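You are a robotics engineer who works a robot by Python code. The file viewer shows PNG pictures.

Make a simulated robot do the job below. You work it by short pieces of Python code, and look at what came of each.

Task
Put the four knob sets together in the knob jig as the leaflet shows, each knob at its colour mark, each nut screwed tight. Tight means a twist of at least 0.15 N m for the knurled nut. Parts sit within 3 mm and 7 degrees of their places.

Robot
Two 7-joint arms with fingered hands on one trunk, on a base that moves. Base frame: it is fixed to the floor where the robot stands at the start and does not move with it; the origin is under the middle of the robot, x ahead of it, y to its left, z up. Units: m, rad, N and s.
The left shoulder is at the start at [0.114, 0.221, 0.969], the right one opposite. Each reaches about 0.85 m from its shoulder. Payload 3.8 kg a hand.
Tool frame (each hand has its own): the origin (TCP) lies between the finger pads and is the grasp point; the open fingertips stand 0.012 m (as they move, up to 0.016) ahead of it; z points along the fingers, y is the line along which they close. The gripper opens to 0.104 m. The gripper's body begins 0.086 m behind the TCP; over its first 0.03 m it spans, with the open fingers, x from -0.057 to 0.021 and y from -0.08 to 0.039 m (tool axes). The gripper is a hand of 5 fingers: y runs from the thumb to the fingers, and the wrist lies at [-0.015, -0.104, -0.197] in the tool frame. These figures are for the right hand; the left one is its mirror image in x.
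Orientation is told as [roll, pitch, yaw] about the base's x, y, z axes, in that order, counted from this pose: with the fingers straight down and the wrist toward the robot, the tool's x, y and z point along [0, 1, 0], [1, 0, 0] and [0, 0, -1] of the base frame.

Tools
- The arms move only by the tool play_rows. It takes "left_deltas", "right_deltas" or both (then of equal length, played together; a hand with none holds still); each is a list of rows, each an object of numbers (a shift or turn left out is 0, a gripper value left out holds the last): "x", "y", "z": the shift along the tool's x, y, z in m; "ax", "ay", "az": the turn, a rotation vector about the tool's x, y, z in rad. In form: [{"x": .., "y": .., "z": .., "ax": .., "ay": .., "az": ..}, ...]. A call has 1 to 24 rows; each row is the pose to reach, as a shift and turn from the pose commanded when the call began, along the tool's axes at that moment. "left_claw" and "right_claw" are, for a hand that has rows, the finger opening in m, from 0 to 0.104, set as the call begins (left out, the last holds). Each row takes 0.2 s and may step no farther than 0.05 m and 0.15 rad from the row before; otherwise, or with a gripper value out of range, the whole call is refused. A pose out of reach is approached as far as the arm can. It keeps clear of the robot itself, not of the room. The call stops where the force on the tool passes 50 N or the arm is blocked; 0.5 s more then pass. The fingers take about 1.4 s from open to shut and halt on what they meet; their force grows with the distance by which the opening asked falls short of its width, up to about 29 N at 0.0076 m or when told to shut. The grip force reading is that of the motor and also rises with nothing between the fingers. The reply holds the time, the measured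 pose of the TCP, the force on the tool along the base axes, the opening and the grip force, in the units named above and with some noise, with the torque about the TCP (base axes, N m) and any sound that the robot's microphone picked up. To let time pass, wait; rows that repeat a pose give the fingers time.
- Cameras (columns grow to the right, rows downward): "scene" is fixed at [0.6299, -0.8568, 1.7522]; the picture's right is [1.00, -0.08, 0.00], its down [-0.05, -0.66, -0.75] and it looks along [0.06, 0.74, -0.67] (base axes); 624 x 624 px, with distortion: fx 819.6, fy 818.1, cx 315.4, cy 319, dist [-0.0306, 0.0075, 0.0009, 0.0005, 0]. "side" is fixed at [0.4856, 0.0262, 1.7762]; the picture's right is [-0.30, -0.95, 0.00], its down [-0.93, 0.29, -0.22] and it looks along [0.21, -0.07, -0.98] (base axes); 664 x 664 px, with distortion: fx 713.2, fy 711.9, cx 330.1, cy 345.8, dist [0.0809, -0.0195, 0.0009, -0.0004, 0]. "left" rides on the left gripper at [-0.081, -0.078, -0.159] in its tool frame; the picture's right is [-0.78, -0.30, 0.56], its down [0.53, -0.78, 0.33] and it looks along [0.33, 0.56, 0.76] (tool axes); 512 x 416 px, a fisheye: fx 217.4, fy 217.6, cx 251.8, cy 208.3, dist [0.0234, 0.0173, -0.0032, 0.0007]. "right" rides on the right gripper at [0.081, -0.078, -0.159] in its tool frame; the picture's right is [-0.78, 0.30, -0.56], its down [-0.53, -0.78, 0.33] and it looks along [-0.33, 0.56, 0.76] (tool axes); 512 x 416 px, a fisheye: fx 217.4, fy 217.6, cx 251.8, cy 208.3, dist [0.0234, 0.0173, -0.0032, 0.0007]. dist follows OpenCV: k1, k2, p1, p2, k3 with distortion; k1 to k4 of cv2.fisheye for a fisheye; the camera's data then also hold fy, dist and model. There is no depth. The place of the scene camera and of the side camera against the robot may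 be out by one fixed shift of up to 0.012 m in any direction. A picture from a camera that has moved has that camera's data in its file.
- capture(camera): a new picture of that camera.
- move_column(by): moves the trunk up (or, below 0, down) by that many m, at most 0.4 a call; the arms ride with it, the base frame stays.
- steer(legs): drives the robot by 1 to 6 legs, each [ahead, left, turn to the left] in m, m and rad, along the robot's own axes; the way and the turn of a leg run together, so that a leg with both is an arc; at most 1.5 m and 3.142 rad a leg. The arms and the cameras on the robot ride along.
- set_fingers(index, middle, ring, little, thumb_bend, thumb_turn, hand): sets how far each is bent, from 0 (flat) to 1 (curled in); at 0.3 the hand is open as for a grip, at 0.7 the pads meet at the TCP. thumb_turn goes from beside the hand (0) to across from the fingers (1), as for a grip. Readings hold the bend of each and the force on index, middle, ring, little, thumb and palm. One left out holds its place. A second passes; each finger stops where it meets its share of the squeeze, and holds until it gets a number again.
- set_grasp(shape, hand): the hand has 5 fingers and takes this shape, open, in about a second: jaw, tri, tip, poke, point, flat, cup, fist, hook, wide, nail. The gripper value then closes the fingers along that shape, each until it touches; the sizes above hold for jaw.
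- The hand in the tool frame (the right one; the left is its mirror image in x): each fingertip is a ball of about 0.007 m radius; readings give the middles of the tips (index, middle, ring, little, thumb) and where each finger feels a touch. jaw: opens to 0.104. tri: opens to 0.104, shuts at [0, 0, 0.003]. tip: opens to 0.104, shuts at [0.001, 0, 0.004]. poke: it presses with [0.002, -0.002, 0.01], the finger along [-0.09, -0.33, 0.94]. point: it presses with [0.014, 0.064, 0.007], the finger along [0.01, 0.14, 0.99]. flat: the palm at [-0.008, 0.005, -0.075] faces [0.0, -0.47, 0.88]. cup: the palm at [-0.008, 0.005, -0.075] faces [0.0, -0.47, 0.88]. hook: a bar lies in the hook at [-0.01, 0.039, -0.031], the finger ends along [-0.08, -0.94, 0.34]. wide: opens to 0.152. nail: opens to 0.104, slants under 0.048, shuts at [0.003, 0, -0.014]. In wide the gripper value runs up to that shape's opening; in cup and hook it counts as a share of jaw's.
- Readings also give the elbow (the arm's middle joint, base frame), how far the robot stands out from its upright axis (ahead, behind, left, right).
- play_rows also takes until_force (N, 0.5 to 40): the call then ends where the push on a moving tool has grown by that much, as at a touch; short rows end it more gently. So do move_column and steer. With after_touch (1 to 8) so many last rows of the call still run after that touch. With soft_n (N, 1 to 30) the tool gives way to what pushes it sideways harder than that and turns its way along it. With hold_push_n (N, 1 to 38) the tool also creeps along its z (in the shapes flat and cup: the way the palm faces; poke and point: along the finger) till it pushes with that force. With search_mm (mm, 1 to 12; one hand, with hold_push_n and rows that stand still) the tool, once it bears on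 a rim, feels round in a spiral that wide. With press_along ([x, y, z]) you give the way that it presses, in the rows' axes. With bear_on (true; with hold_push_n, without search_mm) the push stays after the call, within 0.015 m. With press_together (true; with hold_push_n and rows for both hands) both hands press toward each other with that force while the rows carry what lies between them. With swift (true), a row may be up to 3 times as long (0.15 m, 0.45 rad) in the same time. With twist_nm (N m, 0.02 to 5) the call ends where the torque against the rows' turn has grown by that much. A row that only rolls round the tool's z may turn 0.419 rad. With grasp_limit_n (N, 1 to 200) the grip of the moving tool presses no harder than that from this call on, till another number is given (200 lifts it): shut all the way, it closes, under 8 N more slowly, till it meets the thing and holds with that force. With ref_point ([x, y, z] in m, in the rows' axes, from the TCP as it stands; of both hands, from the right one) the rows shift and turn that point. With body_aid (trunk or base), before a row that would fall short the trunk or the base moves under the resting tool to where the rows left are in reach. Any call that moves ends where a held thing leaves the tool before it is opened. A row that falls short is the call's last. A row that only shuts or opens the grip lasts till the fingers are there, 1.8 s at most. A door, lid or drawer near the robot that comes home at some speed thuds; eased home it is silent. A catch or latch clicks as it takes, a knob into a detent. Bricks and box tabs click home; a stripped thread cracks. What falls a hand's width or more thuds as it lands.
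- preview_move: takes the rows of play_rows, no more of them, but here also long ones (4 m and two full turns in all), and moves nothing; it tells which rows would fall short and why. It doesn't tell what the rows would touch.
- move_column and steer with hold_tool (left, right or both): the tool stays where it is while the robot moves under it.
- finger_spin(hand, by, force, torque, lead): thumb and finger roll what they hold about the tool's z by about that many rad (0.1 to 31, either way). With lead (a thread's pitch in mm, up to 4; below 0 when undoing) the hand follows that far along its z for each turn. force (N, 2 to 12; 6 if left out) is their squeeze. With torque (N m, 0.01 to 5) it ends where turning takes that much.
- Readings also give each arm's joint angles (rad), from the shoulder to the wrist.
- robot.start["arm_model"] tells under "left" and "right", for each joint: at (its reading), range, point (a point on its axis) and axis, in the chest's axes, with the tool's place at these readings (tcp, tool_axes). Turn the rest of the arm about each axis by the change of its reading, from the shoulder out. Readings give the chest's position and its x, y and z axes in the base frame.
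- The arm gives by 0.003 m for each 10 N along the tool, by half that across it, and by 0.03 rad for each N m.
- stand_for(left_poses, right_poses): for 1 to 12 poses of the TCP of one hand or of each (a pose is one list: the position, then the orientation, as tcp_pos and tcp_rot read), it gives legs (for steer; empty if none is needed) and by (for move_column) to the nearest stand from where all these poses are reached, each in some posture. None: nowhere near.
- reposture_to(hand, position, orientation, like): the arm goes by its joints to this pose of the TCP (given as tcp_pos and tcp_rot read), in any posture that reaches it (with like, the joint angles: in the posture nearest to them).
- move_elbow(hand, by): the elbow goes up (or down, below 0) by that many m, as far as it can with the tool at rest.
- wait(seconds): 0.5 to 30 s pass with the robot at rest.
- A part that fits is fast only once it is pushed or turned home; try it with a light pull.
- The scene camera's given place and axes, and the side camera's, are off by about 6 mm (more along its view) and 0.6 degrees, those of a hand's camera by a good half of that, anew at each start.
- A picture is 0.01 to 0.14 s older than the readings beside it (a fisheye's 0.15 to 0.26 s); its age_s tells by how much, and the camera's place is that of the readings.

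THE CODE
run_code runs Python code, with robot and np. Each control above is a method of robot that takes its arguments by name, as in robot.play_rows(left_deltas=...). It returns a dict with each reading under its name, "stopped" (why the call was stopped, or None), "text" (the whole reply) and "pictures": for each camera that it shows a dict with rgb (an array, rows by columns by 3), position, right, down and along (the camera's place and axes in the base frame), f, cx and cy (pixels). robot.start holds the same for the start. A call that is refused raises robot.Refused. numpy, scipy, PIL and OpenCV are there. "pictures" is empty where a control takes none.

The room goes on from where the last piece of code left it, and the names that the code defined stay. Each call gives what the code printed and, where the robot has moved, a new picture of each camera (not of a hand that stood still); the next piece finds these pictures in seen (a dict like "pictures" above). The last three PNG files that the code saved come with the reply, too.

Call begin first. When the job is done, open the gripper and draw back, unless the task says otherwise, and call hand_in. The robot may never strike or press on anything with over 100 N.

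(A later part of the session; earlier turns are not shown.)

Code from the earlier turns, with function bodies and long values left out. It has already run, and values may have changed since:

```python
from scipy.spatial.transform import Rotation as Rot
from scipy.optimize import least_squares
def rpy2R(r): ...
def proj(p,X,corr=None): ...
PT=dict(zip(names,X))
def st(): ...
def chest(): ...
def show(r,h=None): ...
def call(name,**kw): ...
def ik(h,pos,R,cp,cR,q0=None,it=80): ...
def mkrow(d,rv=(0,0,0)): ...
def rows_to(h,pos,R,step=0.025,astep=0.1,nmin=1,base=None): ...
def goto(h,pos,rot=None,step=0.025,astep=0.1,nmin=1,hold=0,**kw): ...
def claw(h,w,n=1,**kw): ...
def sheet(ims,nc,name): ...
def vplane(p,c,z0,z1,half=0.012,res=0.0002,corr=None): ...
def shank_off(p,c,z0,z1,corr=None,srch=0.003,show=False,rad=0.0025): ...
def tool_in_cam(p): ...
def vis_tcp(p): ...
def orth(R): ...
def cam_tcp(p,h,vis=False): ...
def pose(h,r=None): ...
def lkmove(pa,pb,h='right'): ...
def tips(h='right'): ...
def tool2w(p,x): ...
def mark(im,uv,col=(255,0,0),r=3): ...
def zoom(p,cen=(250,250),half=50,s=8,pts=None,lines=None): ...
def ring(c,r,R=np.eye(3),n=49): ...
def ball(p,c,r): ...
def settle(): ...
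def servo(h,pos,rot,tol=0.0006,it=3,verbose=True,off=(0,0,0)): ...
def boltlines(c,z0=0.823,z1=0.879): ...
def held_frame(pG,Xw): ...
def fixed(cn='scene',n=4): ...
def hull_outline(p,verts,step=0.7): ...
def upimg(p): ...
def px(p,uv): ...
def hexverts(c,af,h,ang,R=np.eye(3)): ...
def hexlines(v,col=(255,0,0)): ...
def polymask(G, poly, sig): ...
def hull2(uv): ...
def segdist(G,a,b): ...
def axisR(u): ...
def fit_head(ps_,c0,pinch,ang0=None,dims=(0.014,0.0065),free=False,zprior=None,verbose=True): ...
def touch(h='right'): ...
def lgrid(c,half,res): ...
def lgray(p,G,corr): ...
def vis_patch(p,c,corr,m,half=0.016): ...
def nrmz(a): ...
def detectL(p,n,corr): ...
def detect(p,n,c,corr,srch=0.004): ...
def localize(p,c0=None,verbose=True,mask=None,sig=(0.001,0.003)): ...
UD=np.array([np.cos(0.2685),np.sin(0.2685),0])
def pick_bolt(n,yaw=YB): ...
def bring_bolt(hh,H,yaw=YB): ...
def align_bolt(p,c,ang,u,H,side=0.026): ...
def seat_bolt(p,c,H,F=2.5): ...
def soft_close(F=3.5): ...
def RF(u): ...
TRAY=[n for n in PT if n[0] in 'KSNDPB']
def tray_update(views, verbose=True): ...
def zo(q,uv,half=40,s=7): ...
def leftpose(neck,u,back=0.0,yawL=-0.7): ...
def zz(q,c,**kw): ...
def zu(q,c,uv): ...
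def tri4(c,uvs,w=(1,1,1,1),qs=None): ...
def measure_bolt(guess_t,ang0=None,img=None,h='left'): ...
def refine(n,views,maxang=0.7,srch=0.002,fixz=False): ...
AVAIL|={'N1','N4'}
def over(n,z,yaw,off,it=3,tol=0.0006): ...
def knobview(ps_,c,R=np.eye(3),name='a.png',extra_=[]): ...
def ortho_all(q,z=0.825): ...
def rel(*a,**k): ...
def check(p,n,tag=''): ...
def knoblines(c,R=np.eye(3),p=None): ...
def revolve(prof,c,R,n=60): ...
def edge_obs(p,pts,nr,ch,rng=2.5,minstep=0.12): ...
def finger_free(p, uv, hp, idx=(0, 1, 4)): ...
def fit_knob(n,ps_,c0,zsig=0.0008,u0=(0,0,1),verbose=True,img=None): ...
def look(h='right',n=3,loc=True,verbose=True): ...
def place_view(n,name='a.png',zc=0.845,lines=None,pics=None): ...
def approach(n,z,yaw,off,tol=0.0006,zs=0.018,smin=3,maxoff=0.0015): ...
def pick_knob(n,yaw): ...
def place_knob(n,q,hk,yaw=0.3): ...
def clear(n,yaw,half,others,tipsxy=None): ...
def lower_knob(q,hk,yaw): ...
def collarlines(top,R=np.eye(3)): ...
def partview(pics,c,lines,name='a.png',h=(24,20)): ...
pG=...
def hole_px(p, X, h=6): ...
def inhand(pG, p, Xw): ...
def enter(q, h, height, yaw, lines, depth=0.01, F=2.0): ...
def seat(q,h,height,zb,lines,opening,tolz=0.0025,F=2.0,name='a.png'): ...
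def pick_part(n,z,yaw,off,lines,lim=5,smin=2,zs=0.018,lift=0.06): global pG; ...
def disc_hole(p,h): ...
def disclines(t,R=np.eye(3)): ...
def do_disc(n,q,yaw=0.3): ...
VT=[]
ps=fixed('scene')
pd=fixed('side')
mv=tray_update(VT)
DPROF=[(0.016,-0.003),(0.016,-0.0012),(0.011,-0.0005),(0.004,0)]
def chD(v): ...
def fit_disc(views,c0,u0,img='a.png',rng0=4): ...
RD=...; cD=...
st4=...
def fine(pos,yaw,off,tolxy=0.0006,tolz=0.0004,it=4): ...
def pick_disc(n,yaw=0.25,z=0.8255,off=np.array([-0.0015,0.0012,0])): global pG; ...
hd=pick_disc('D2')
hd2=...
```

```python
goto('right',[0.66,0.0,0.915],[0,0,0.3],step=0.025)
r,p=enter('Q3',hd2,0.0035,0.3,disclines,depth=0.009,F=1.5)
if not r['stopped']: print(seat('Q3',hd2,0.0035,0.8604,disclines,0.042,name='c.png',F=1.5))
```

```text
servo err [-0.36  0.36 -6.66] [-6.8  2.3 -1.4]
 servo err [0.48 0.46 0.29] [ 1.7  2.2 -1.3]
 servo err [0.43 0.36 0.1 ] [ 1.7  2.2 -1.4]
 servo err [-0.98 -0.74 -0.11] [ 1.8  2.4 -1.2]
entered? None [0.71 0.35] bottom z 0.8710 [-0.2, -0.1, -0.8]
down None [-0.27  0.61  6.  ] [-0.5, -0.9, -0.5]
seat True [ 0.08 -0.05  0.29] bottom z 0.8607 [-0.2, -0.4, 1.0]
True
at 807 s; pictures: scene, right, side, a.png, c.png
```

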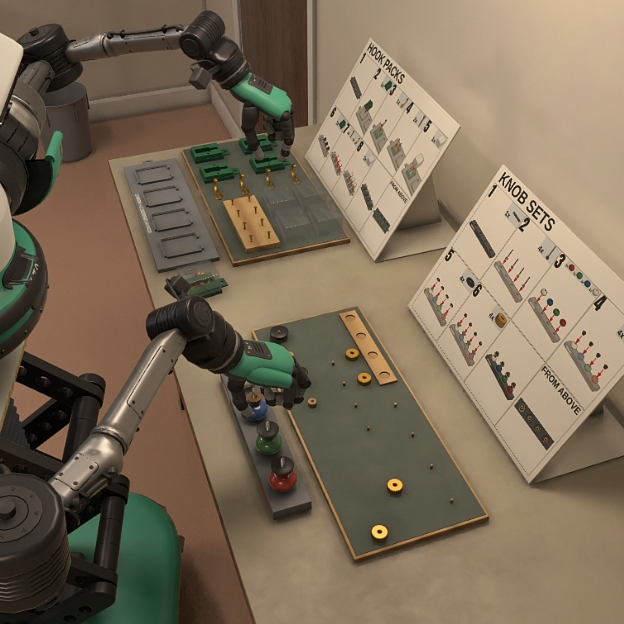

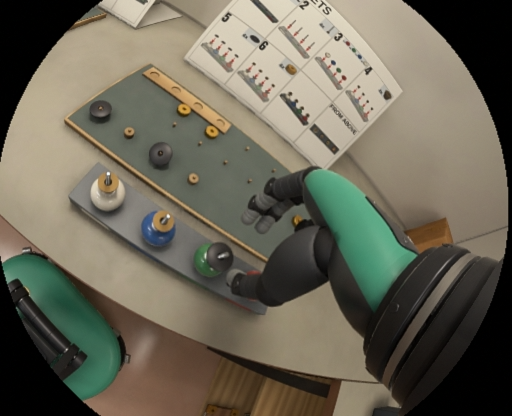

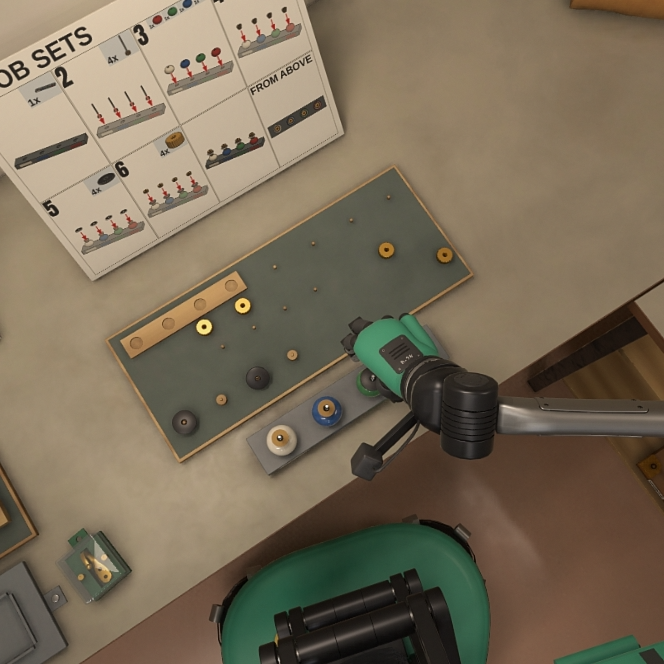

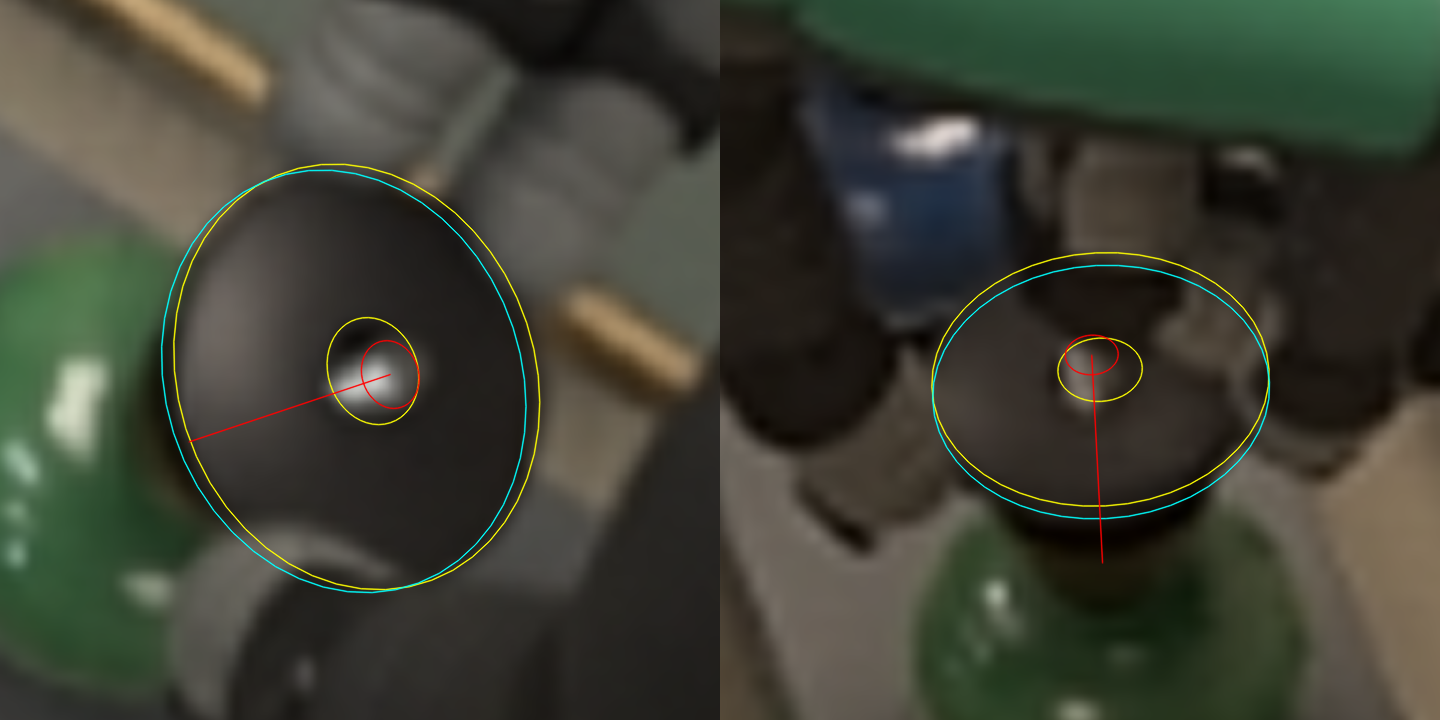

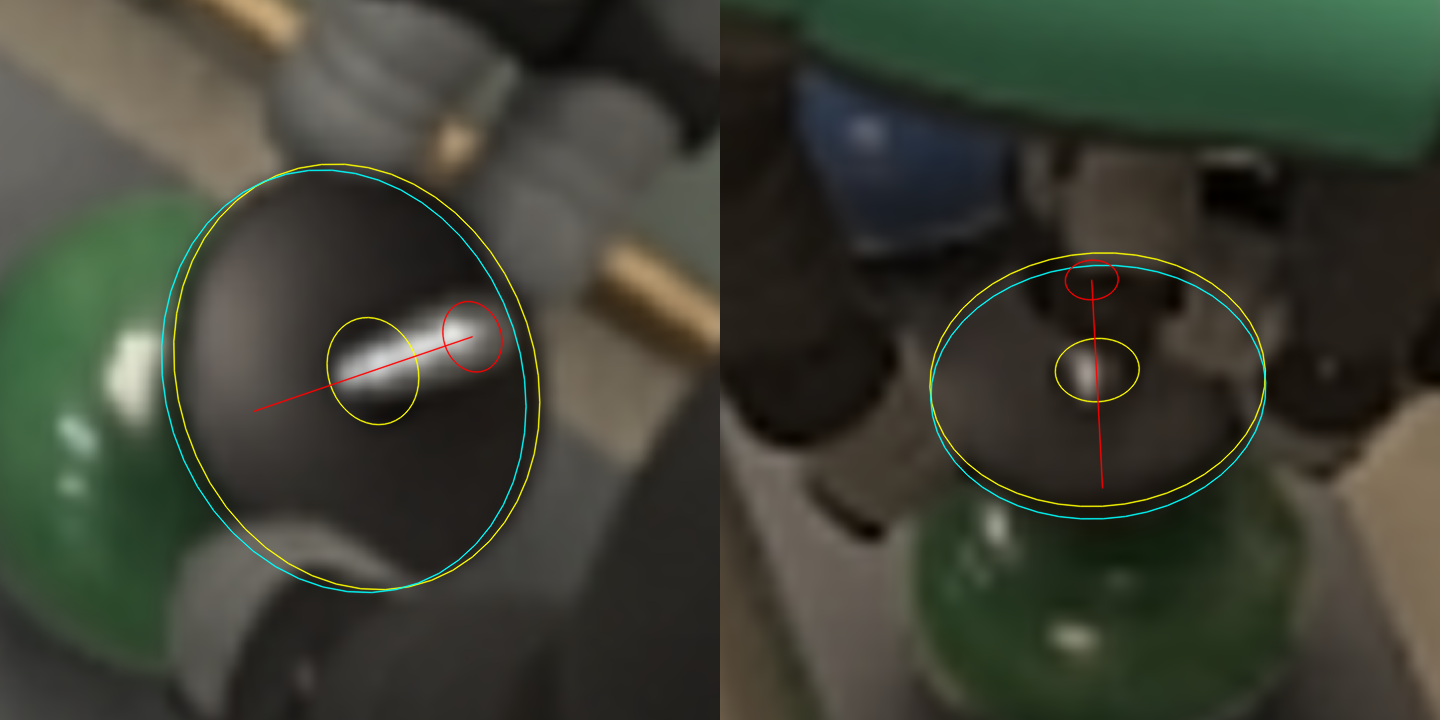

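```python
hd=pick_disc('D1',yaw=0.3)
if hd is not None:
    p=look(verbose=False);hd2=disc_hole(p,hd)
    if np.linalg.norm(hd2-hd)<0.0018:
        goto('right',[0.64,0.05,0.915],[0,0,0.3],step=0.025)
        r,p=enter('Q2',hd2,0.0035,0.3,disclines,depth=0.009,F=1.5)
        if not r['stopped']: print(seat('Q2',hd2,0.0035,0.8604,disclines,0.042,name='c.png',F=1.5))
```

```text
above D1 seen off [ 0.22 -0.29] [1.9] score 5.4
  near D1 seen off [ 0.55 -0.06] [1.8] score 5.2
 servo err [ 0.32 -0.04 -1.2 ] [ 1.9  1.6 -0.7]
  at D1 seen off [-0.06 -0.07] [2.] score 4.7
  fine [ 0.32 -0.03 -1.8 ]
  fine [ 0.31 -0.14 -0.6 ]
  fine [ 0.03 -0.2  -0.14]
0.0241 [3.3, 3.2, 0.1, 0.1, 5.8, 0.0] [0.0, 0.4, -0.7] right_touch: [[0.0059, 0.015, 0.0035], [-0.0048, 0.0146, 0.0036], -, -, [-0.0004, -0.0149, 0.0021]] [[0.0094, 0.0192, 0.0041], [-0.0076, 0.0187, 0.0041], [-0.0006, -0.0202, 0.0029]]
0.0241 [3.1, 3.2, 0.0, 0.0, 5.7, 0.0] right_touch: [[0.0064, 0.0148, 0.0037], [-0.005, 0.0151, 0.0043], -, -, [0.0006, -0.0148, 0.0024]]
h0 [-1.7   1.17 -0.26]
  hole in hand [-1.13  0.63 -0.26] contrast 86
 servo err [-0.11  0.69 -5.75] [ 3.7 -0.  -0.3]
 servo err [ 0.29 -0.93  0.86] [ 3.3  1.1 -0.5]
 servo err [-0.85 -0.32 -0.51] [3.4 1.7 0.7]
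 servo err [ 0.09 -0.18 -0.43] [3.5 0.9 0. ]
entered? None [ 0.02 -0.52] bottom z 0.8722 [-0.1, 0.5, -0.4]
down None [ 0.3  -0.82  4.57] [0.1, 0.0, -0.3]
seat True [ 1.    0.17 -0.04] bottom z 0.8604 [-0.6, 0.3, 1.2]
True
at 841 s; pictures: scene, right, side, b.png, a.png, c.png
```

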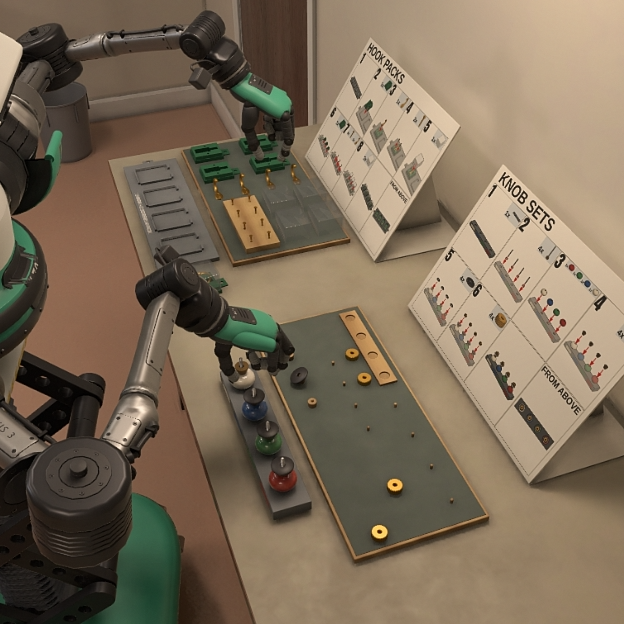

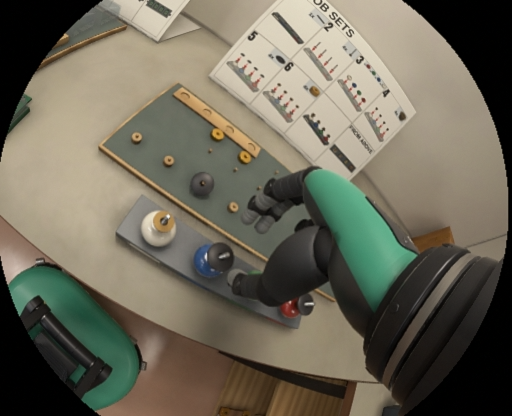

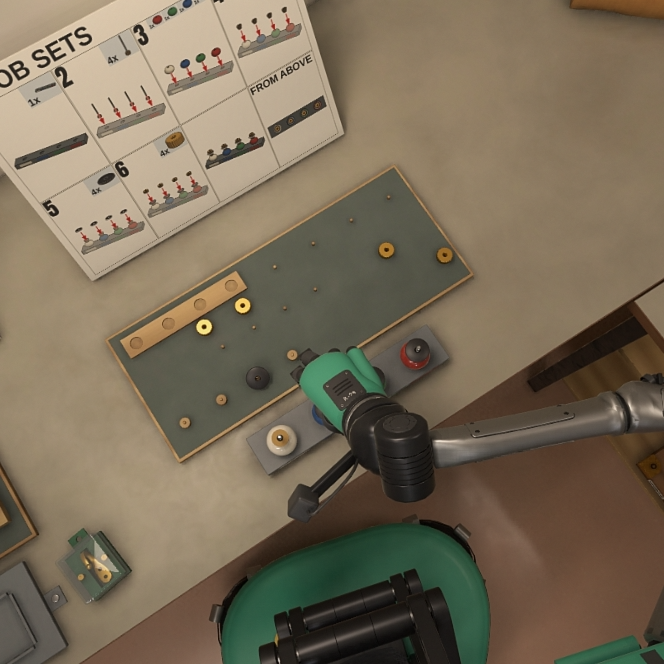

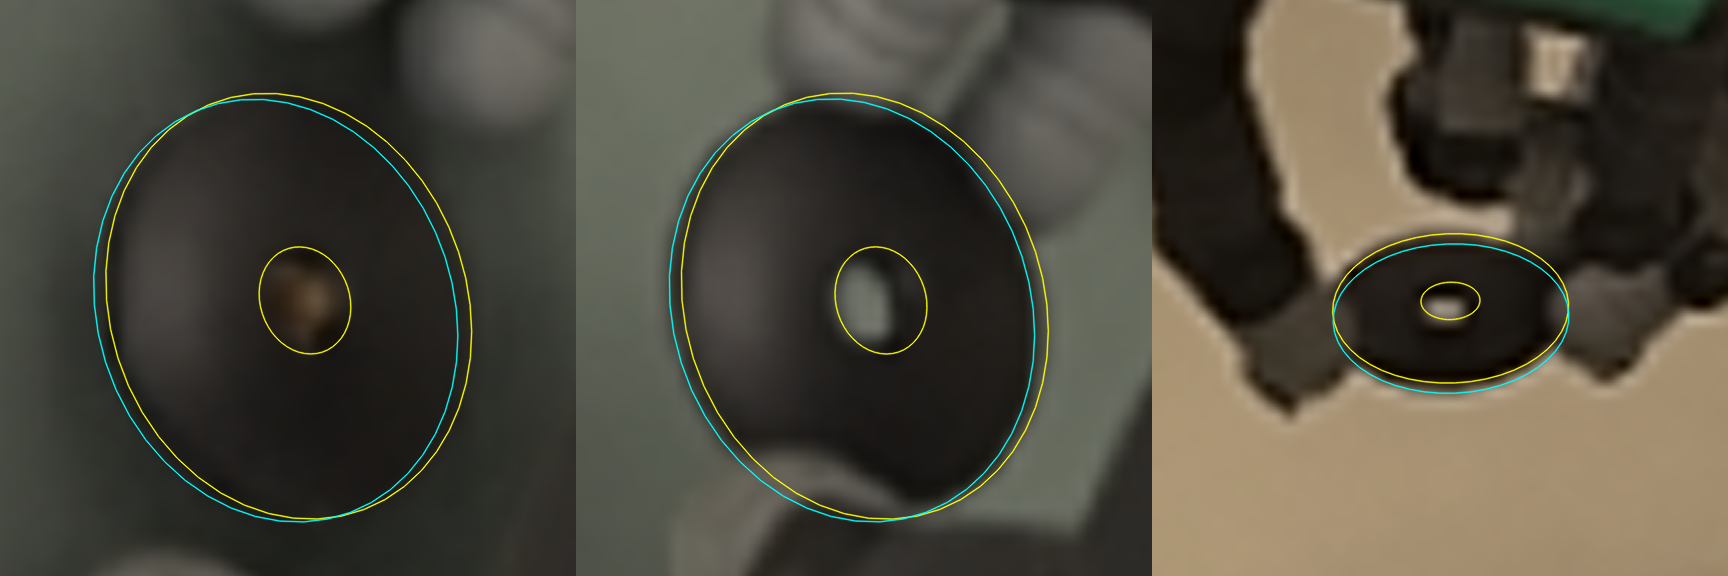

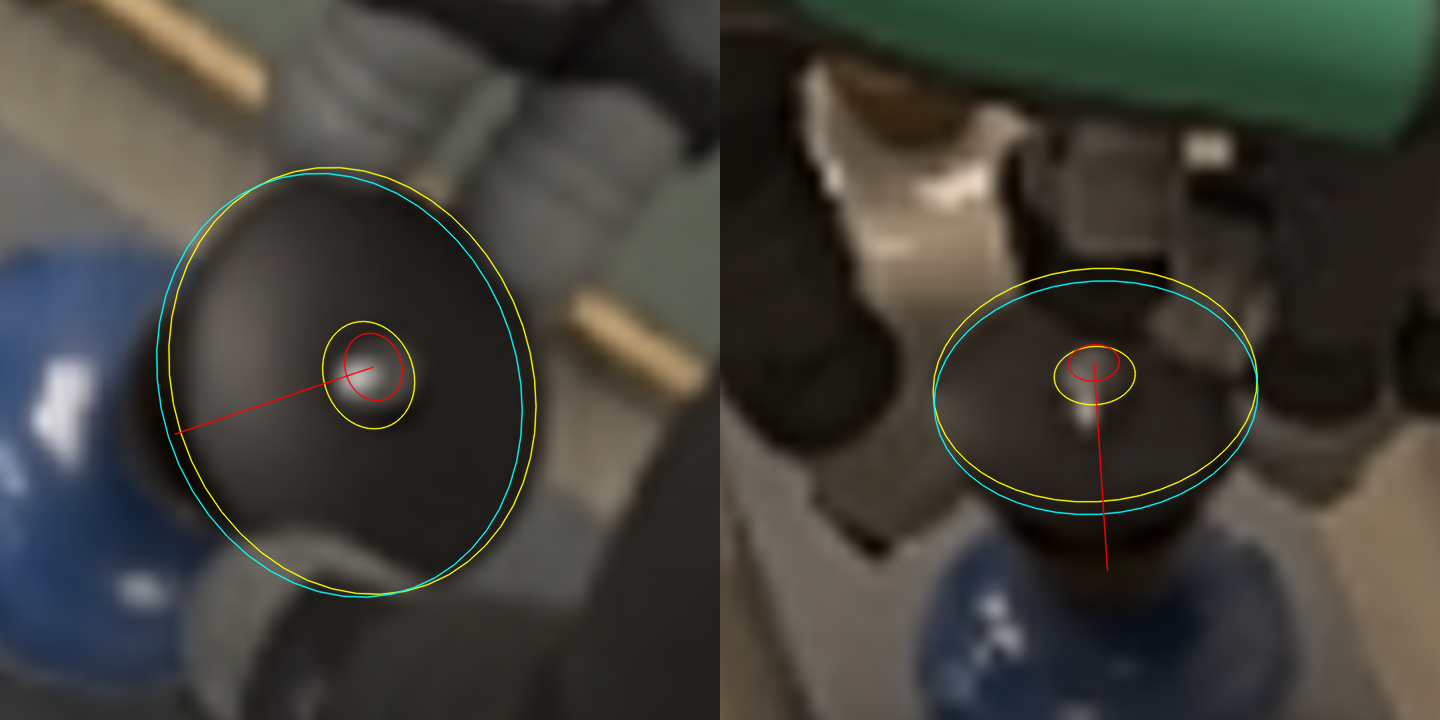

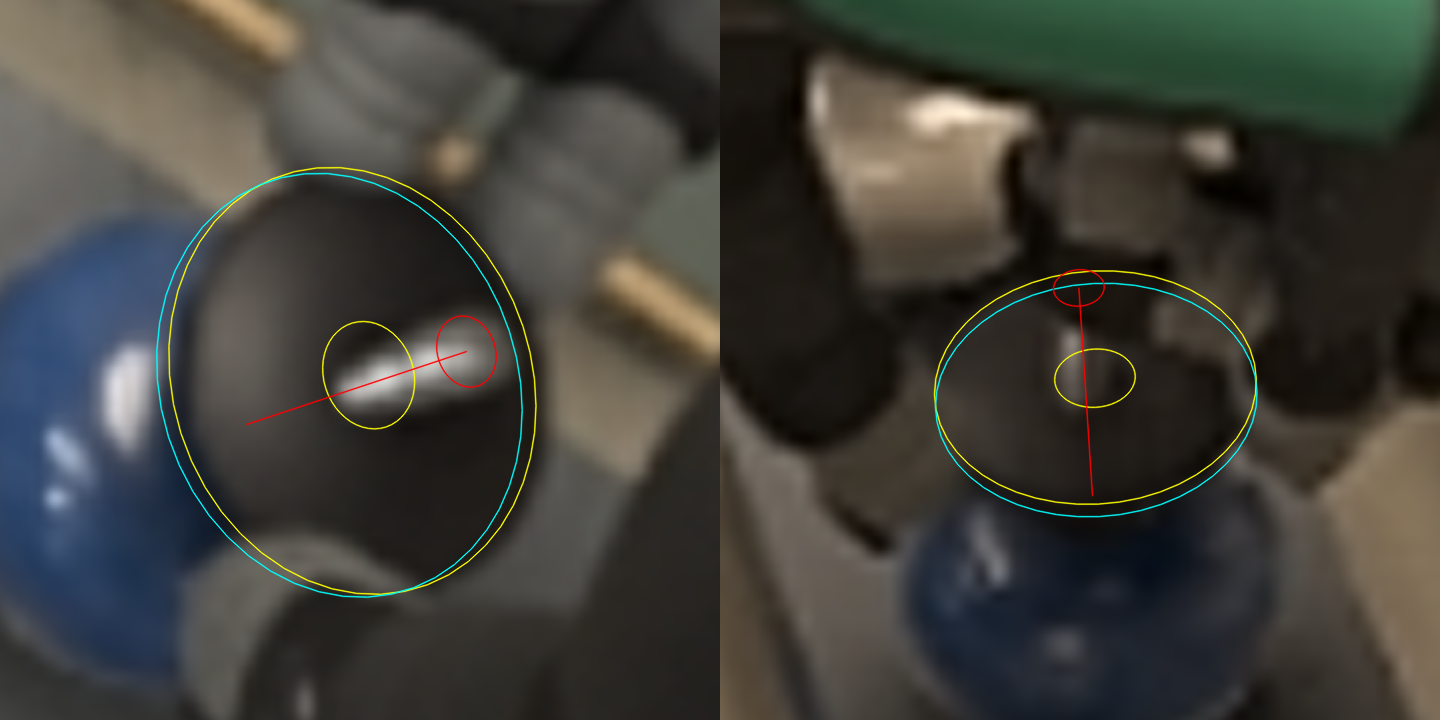

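```python
cp,cR=chest()
cm=cD-0.0025*RD[:,2];print(cm,RD[:,2])
for yw in [-1.56,1.58]:
  for tilt in [0,0.28,0.56]:
    R=Rot.from_rotvec([0,tilt,0]).as_matrix()@rpy2R([0,0,yw])
    q,err,m,j,el=ik('right',cm+[0,0,0.0035],R,cp,cR)
    print(yw,tilt,np.round(q,2),round(err,4),round(m,2),j,np.round(el,3))
  for tilt in [-0.28]:
    R=Rot.from_rotvec([0,tilt,0]).as_matrix()@rpy2R([0,0,yw])
    q,err,m,j,el=ik('right',cm+[0,0,0.0035],R,cp,cR)
    print(yw,tilt,np.round(q,2),round(err,4),round(m,2),j,np.round(el,3))
d,rv,n=rows_to('right',cm+[0,0,0.1],rpy2R([0,0,-1.56]))
print(robot.preview_move(right_deltas=[mkrow(d*k/8,rv*k/8) for k in range(1,9)])['text'])
```

```text
[0.6701 0.0704 0.8257] [-0.5284 -0.0059  0.849 ]
-1.56 0 [ 1.73 -0.17 -2.02  1.08 -1.56  1.78 -0.37] 0.0 0.22 5 [ 0.514 -0.099  1.144]
-1.56 0.28 [ 1.62 -0.31 -2.01  0.66 -1.48  1.92 -0.75] 0.0 0.08 5 [ 0.499 -0.061  1.116]
-1.56 0.56 [ 1.5  -0.4  -1.99  0.14 -1.54  2.01 -1.16] 0.0617 0.0 1 [ 0.481 -0.036  1.085]
-1.56 -0.28 [ 1.76 -0.12 -2.04  1.32 -1.73  1.73 -0.05] 0.0 0.27 5 [ 0.517 -0.113  1.152]
1.58 0 [ 1.25  0.45 -1.29  1.45 -1.57  1.08 -3.  ] 0.18 0.0 6 [ 0.481 -0.275  1.037]
1.58 0.28 [ 1.17  0.23 -1.04  1.08 -1.55  1.41 -3.  ] 0.1985 0.0 6 [ 0.486 -0.217  1.014]
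1.58 0.56 [ 1.31 -0.08 -0.97  0.38 -1.49  1.62 -3.  ] 0.2414 0.0 6 [ 0.503 -0.128  1.053]
1.58 -0.28 [ 1.74  0.54 -1.96  1.74 -1.58  0.51 -3.  ] 0.1309 0.0 6 [ 0.494 -0.302  1.147]
every row is in reach
right fingertips at the last pose, as now bent (base frame): [[0.681, 0.042, 0.922], [0.664, 0.042, 0.922], [0.646, 0.077, 0.981], [0.635, 0.077, 0.988], [0.671, 0.099, 0.923]]
at 841 s; pictures: scene, side
```

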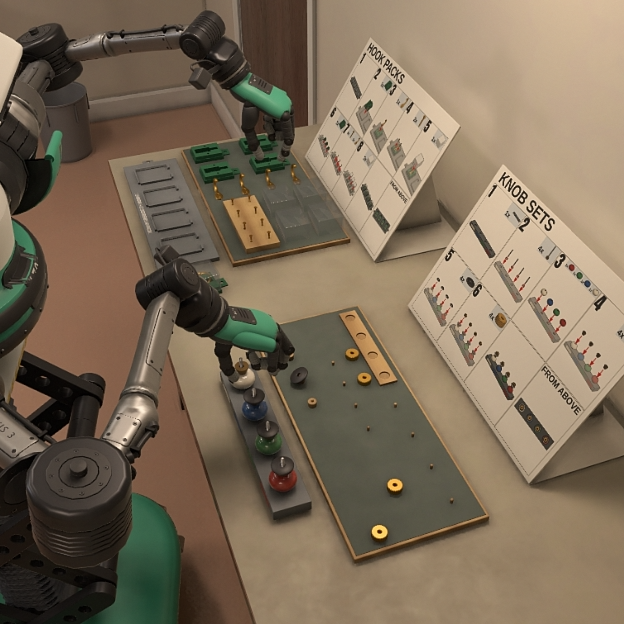

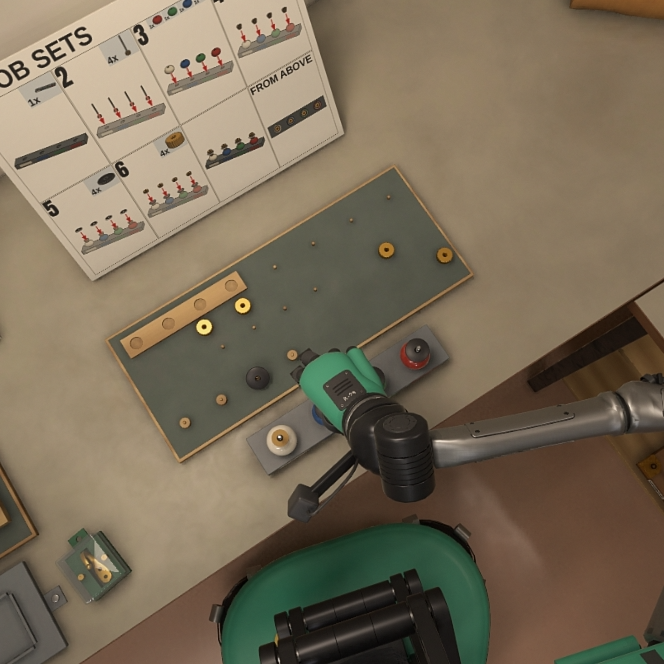

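```python
goto('right',[0.67,0.03,0.93],[0,0,0.2],step=0.025)
r=call('set_grasp',shape='tip',hand='right');claw('right',0.042,n=3)
goto('right',np.r_[cm[:2],0.93],[0,0,-1.56],step=0.025,astep=0.12)
goto('right',np.r_[cm[:2],0.865],[0,0,-1.56],step=0.02);settle()
p=look();ps=fixed('scene');show(st(),'right');print(tips(),np.round(p['vt'][0],4),np.round(p['tcp'][0],4))
sheet([zoom(q,proj(q,cD,q['corr']),30,12,lines=disclines(cD,RD)) for q in (p,ps)],2,'a.png')
```

```text
loc (6, 0) e [-0.78 -0.6   0.17  1.12 -1.8   1.6 ] med px 0.09 bad []
t=849.7 stopped=None
 right pos [0.6687 0.0702 0.8639] rot [ 0.001  0.002 -1.558] F [0.0, -0.2, 0.7] M [-0.02, 0.02, 0.01] w 0.0428 gf 0.1 ff [0.1, 0.0, 0.0, 0.0, 0.0, 0.1] q [ 1.65 -0.09 -1.77  1.14 -1.78  1.98 -0.38]
[[-0.0001  0.0278  0.0038]
 [-0.0087 -0.0031 -0.0471]
 [-0.0248 -0.0074 -0.0548]
 [-0.0368 -0.0079 -0.0623]
 [ 0.     -0.0289  0.0024]] [0.6713 0.0699 0.8622] [0.67   0.0703 0.8627]
at 850 s; pictures: scene, right, side, a.png
```

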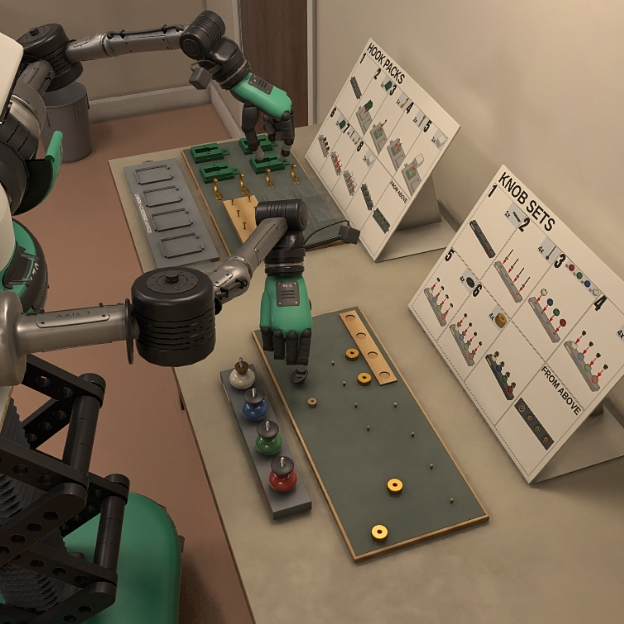

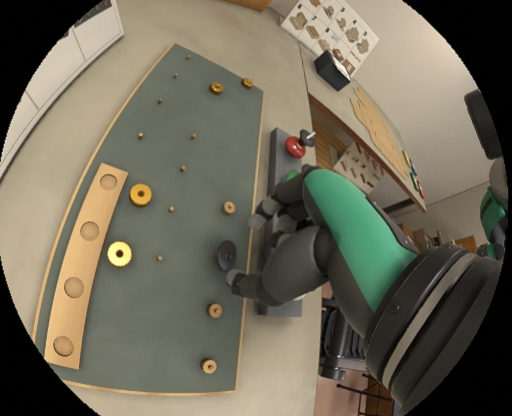

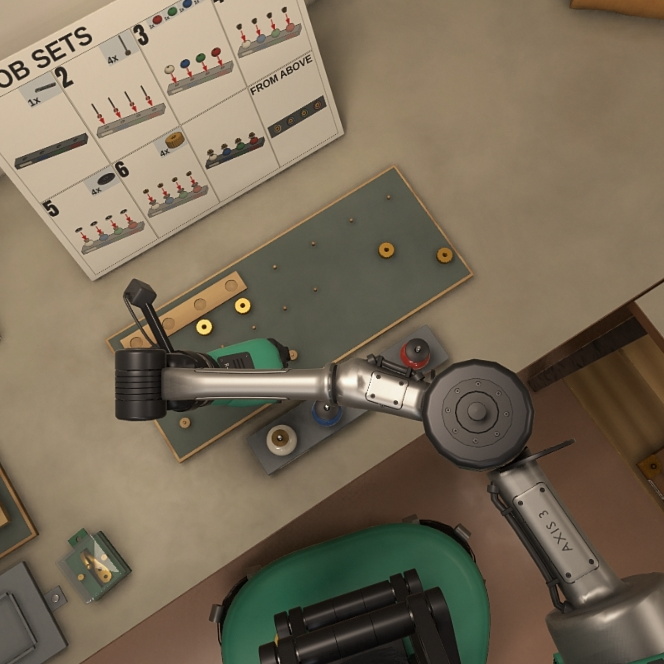

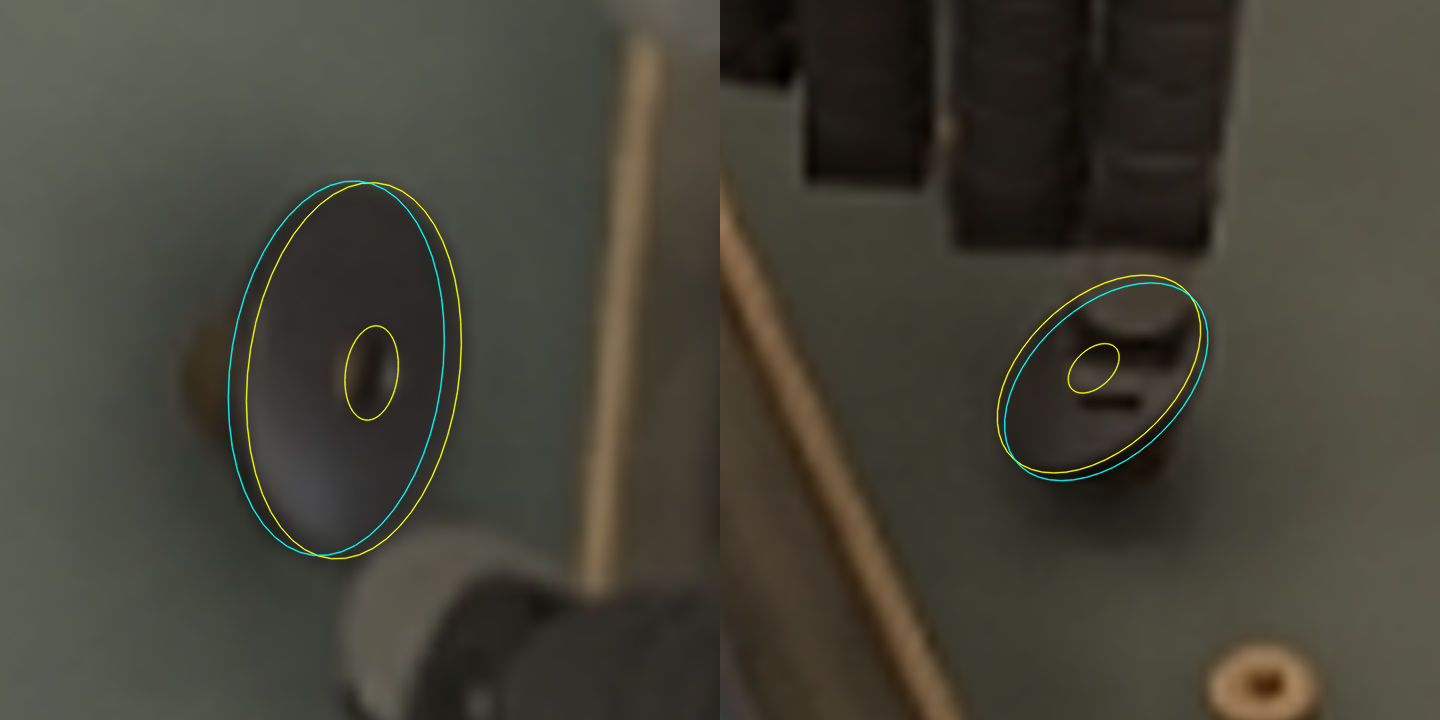

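```python
offT=np.array([-0.0008,0.0002,0.0032]);yw=-1.56
servo('right',cm+[0,0,0.018],[0,0,yw],off=offT,tol=0.001,it=1)
p=look(verbose=False);r=rel('right',cm+[0,0,0.0005]-tool2w(p,offT),n=7,until_force=3);print(r['stopped']);settle()
p=fine(cm,yw,offT);show(st(),'right');pG=p
sheet([zoom(q,proj(q,cD,q['corr']),30,12,lines=disclines(cD,RD)) for q in (p,fixed('scene'))],2,'a.png')
if not r['stopped']:
    r=claw('right',0.0,n=4,grasp_limit_n=3.5);print(r['right_width'],r['right_finger forces'],r['right_force'],touch(),tips()[[0,4]].tolist())
    p=look(verbose=False);print(np.round((tool2w(p,offT)-cm)*1e3,2))
    sheet([zoom(q,proj(q,cD,q['corr']),30,12,lines=disclines(cD,RD)) for q in (p,fixed('scene'))],2,'b.png')
```

```text
servo err [ -0.76   0.69 -15.07] [-3.5  3.2 -0.8]
 servo err [-0.19 -0.67  0.08] [-4.2  1.3 -0.1]
None
  fine [-0.58  1.09 -0.59]
  fine [ 0.04  0.24 -0.01]
t=855.0 stopped=None
 right pos [0.6692 0.0698 0.8316] rot [ 0.001  0.002 -1.558] F [-0.2, -0.1, -1.3] M [0.01, -0.01, 0.0] w 0.0428 gf 0.1 ff [0.0, 0.0, 0.0, 0.0, 0.0, 0.1] q [ 1.56 -0.1  -1.75  1.09 -1.87  1.95 -0.39]
0.0234 [3.7, 0.0, 0.0, 0.0, 3.9, 0.1] [0.2, 0.1, 0.6] right_touch: [[0.0001, 0.0156, 0.0043], -, -, -, [0.0, -0.0161, 0.0034]] [[0.0001, 0.02, 0.005], [-0.0004, -0.0222, 0.0029]]
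[-0.02 -0.23  0.2 ]
at 857 s; pictures: scene, right, side, a.png, b.png
```

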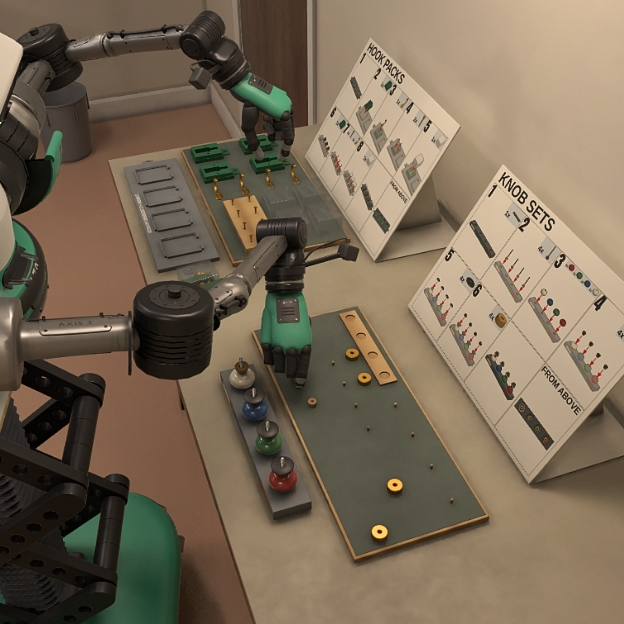

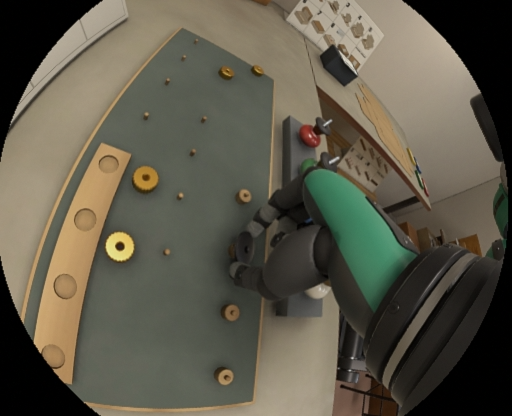

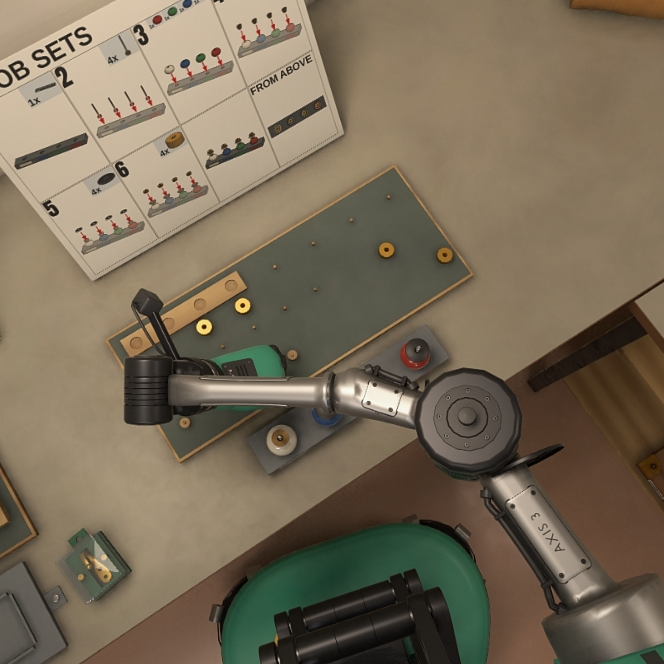

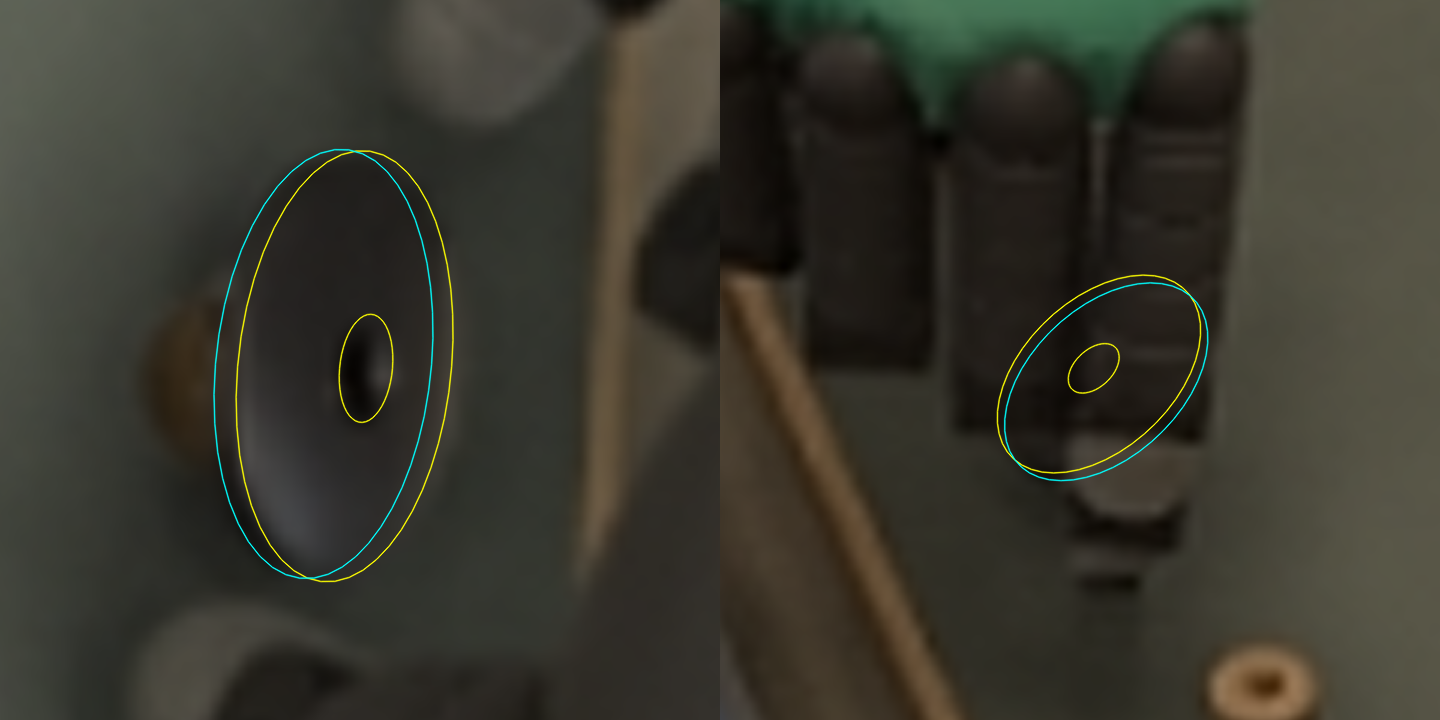

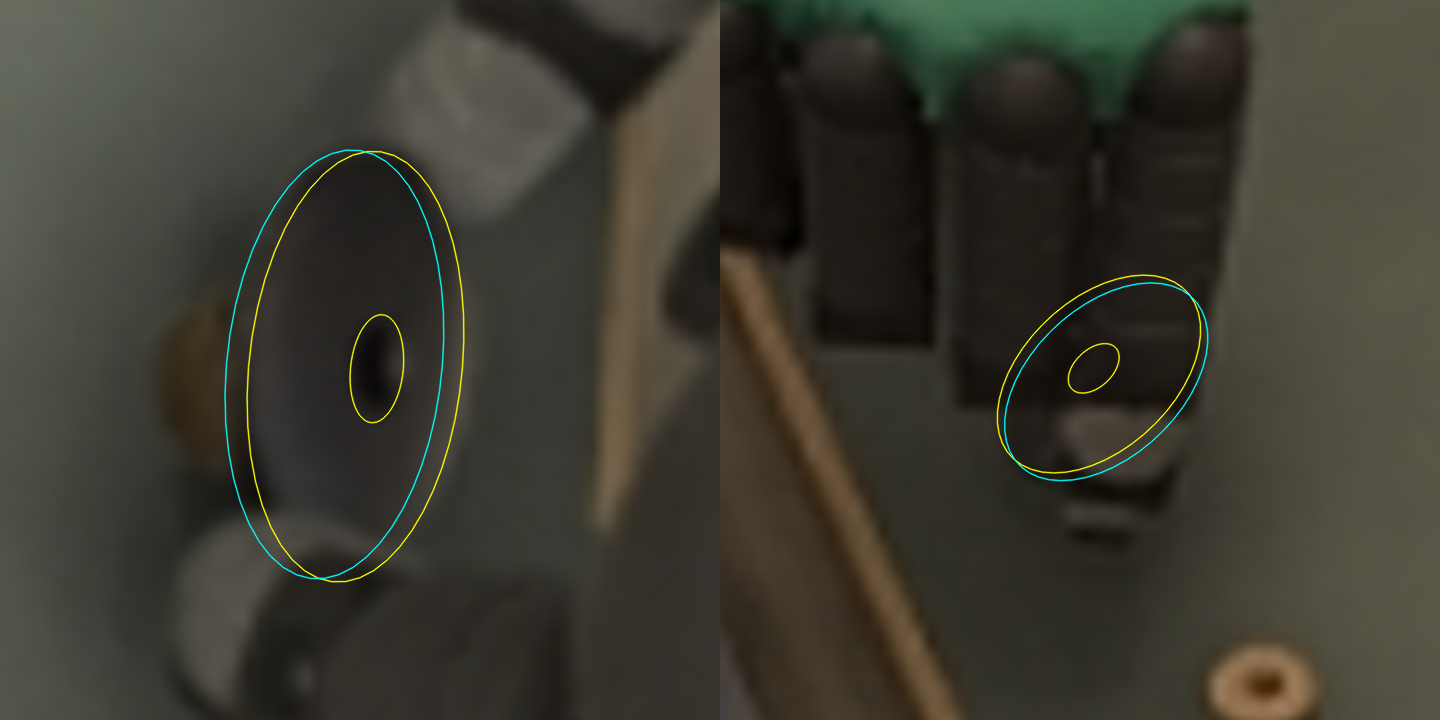

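```python
tgt=np.r_[PT['D3'][:2]+[-0.0005,0],0.8268]
p=look(verbose=False);rel('right',tgt-tool2w(p,offT),n=3,hold=1);settle()
p=fine(tgt,yw,offT,tolxy=0.0005,tolz=0.0006,it=2);print(st()['right_force'],st()['right_finger forces'])
r=rel('right',[0,0,-0.0035],n=7,until_force=1.5);print(r['stopped'],r['right_force'],r['right_finger forces'],touch())
p=look(verbose=False);print(np.round((tool2w(p,offT)-PT['D3'])*1e3,2))
sheet([zoom(q,proj(q,cD,q['corr']),30,12,lines=disclines(PT['D3'])) for q in (p,fixed('scene'))],2,'b.png')
```

```text
fine [-0.41 -0.55  0.36]
  fine [ 0.52  0.36 -0.01]
  fine [0.5  0.29 0.15]
[0.3, 0.5, 0.2] [3.6, 0.0, 0.1, 0.1, 3.5, 0.0]
stopped in row 7 (right hand): the force on the tool changed by as much as was asked; the commanded pose now lies on the row's line, as far along as the tool got [0.6, 0.5, 0.9] [3.6, 0.0, 0.0, 0.0, 3.6, 0.0] right_touch: [[0.0014, 0.0143, 0.0039], -, -, -, [-0.0008, -0.0169, 0.0045]]
[-0.35 -0.12 -1.55]
at 862 s; pictures: scene, right, side, b.png
```

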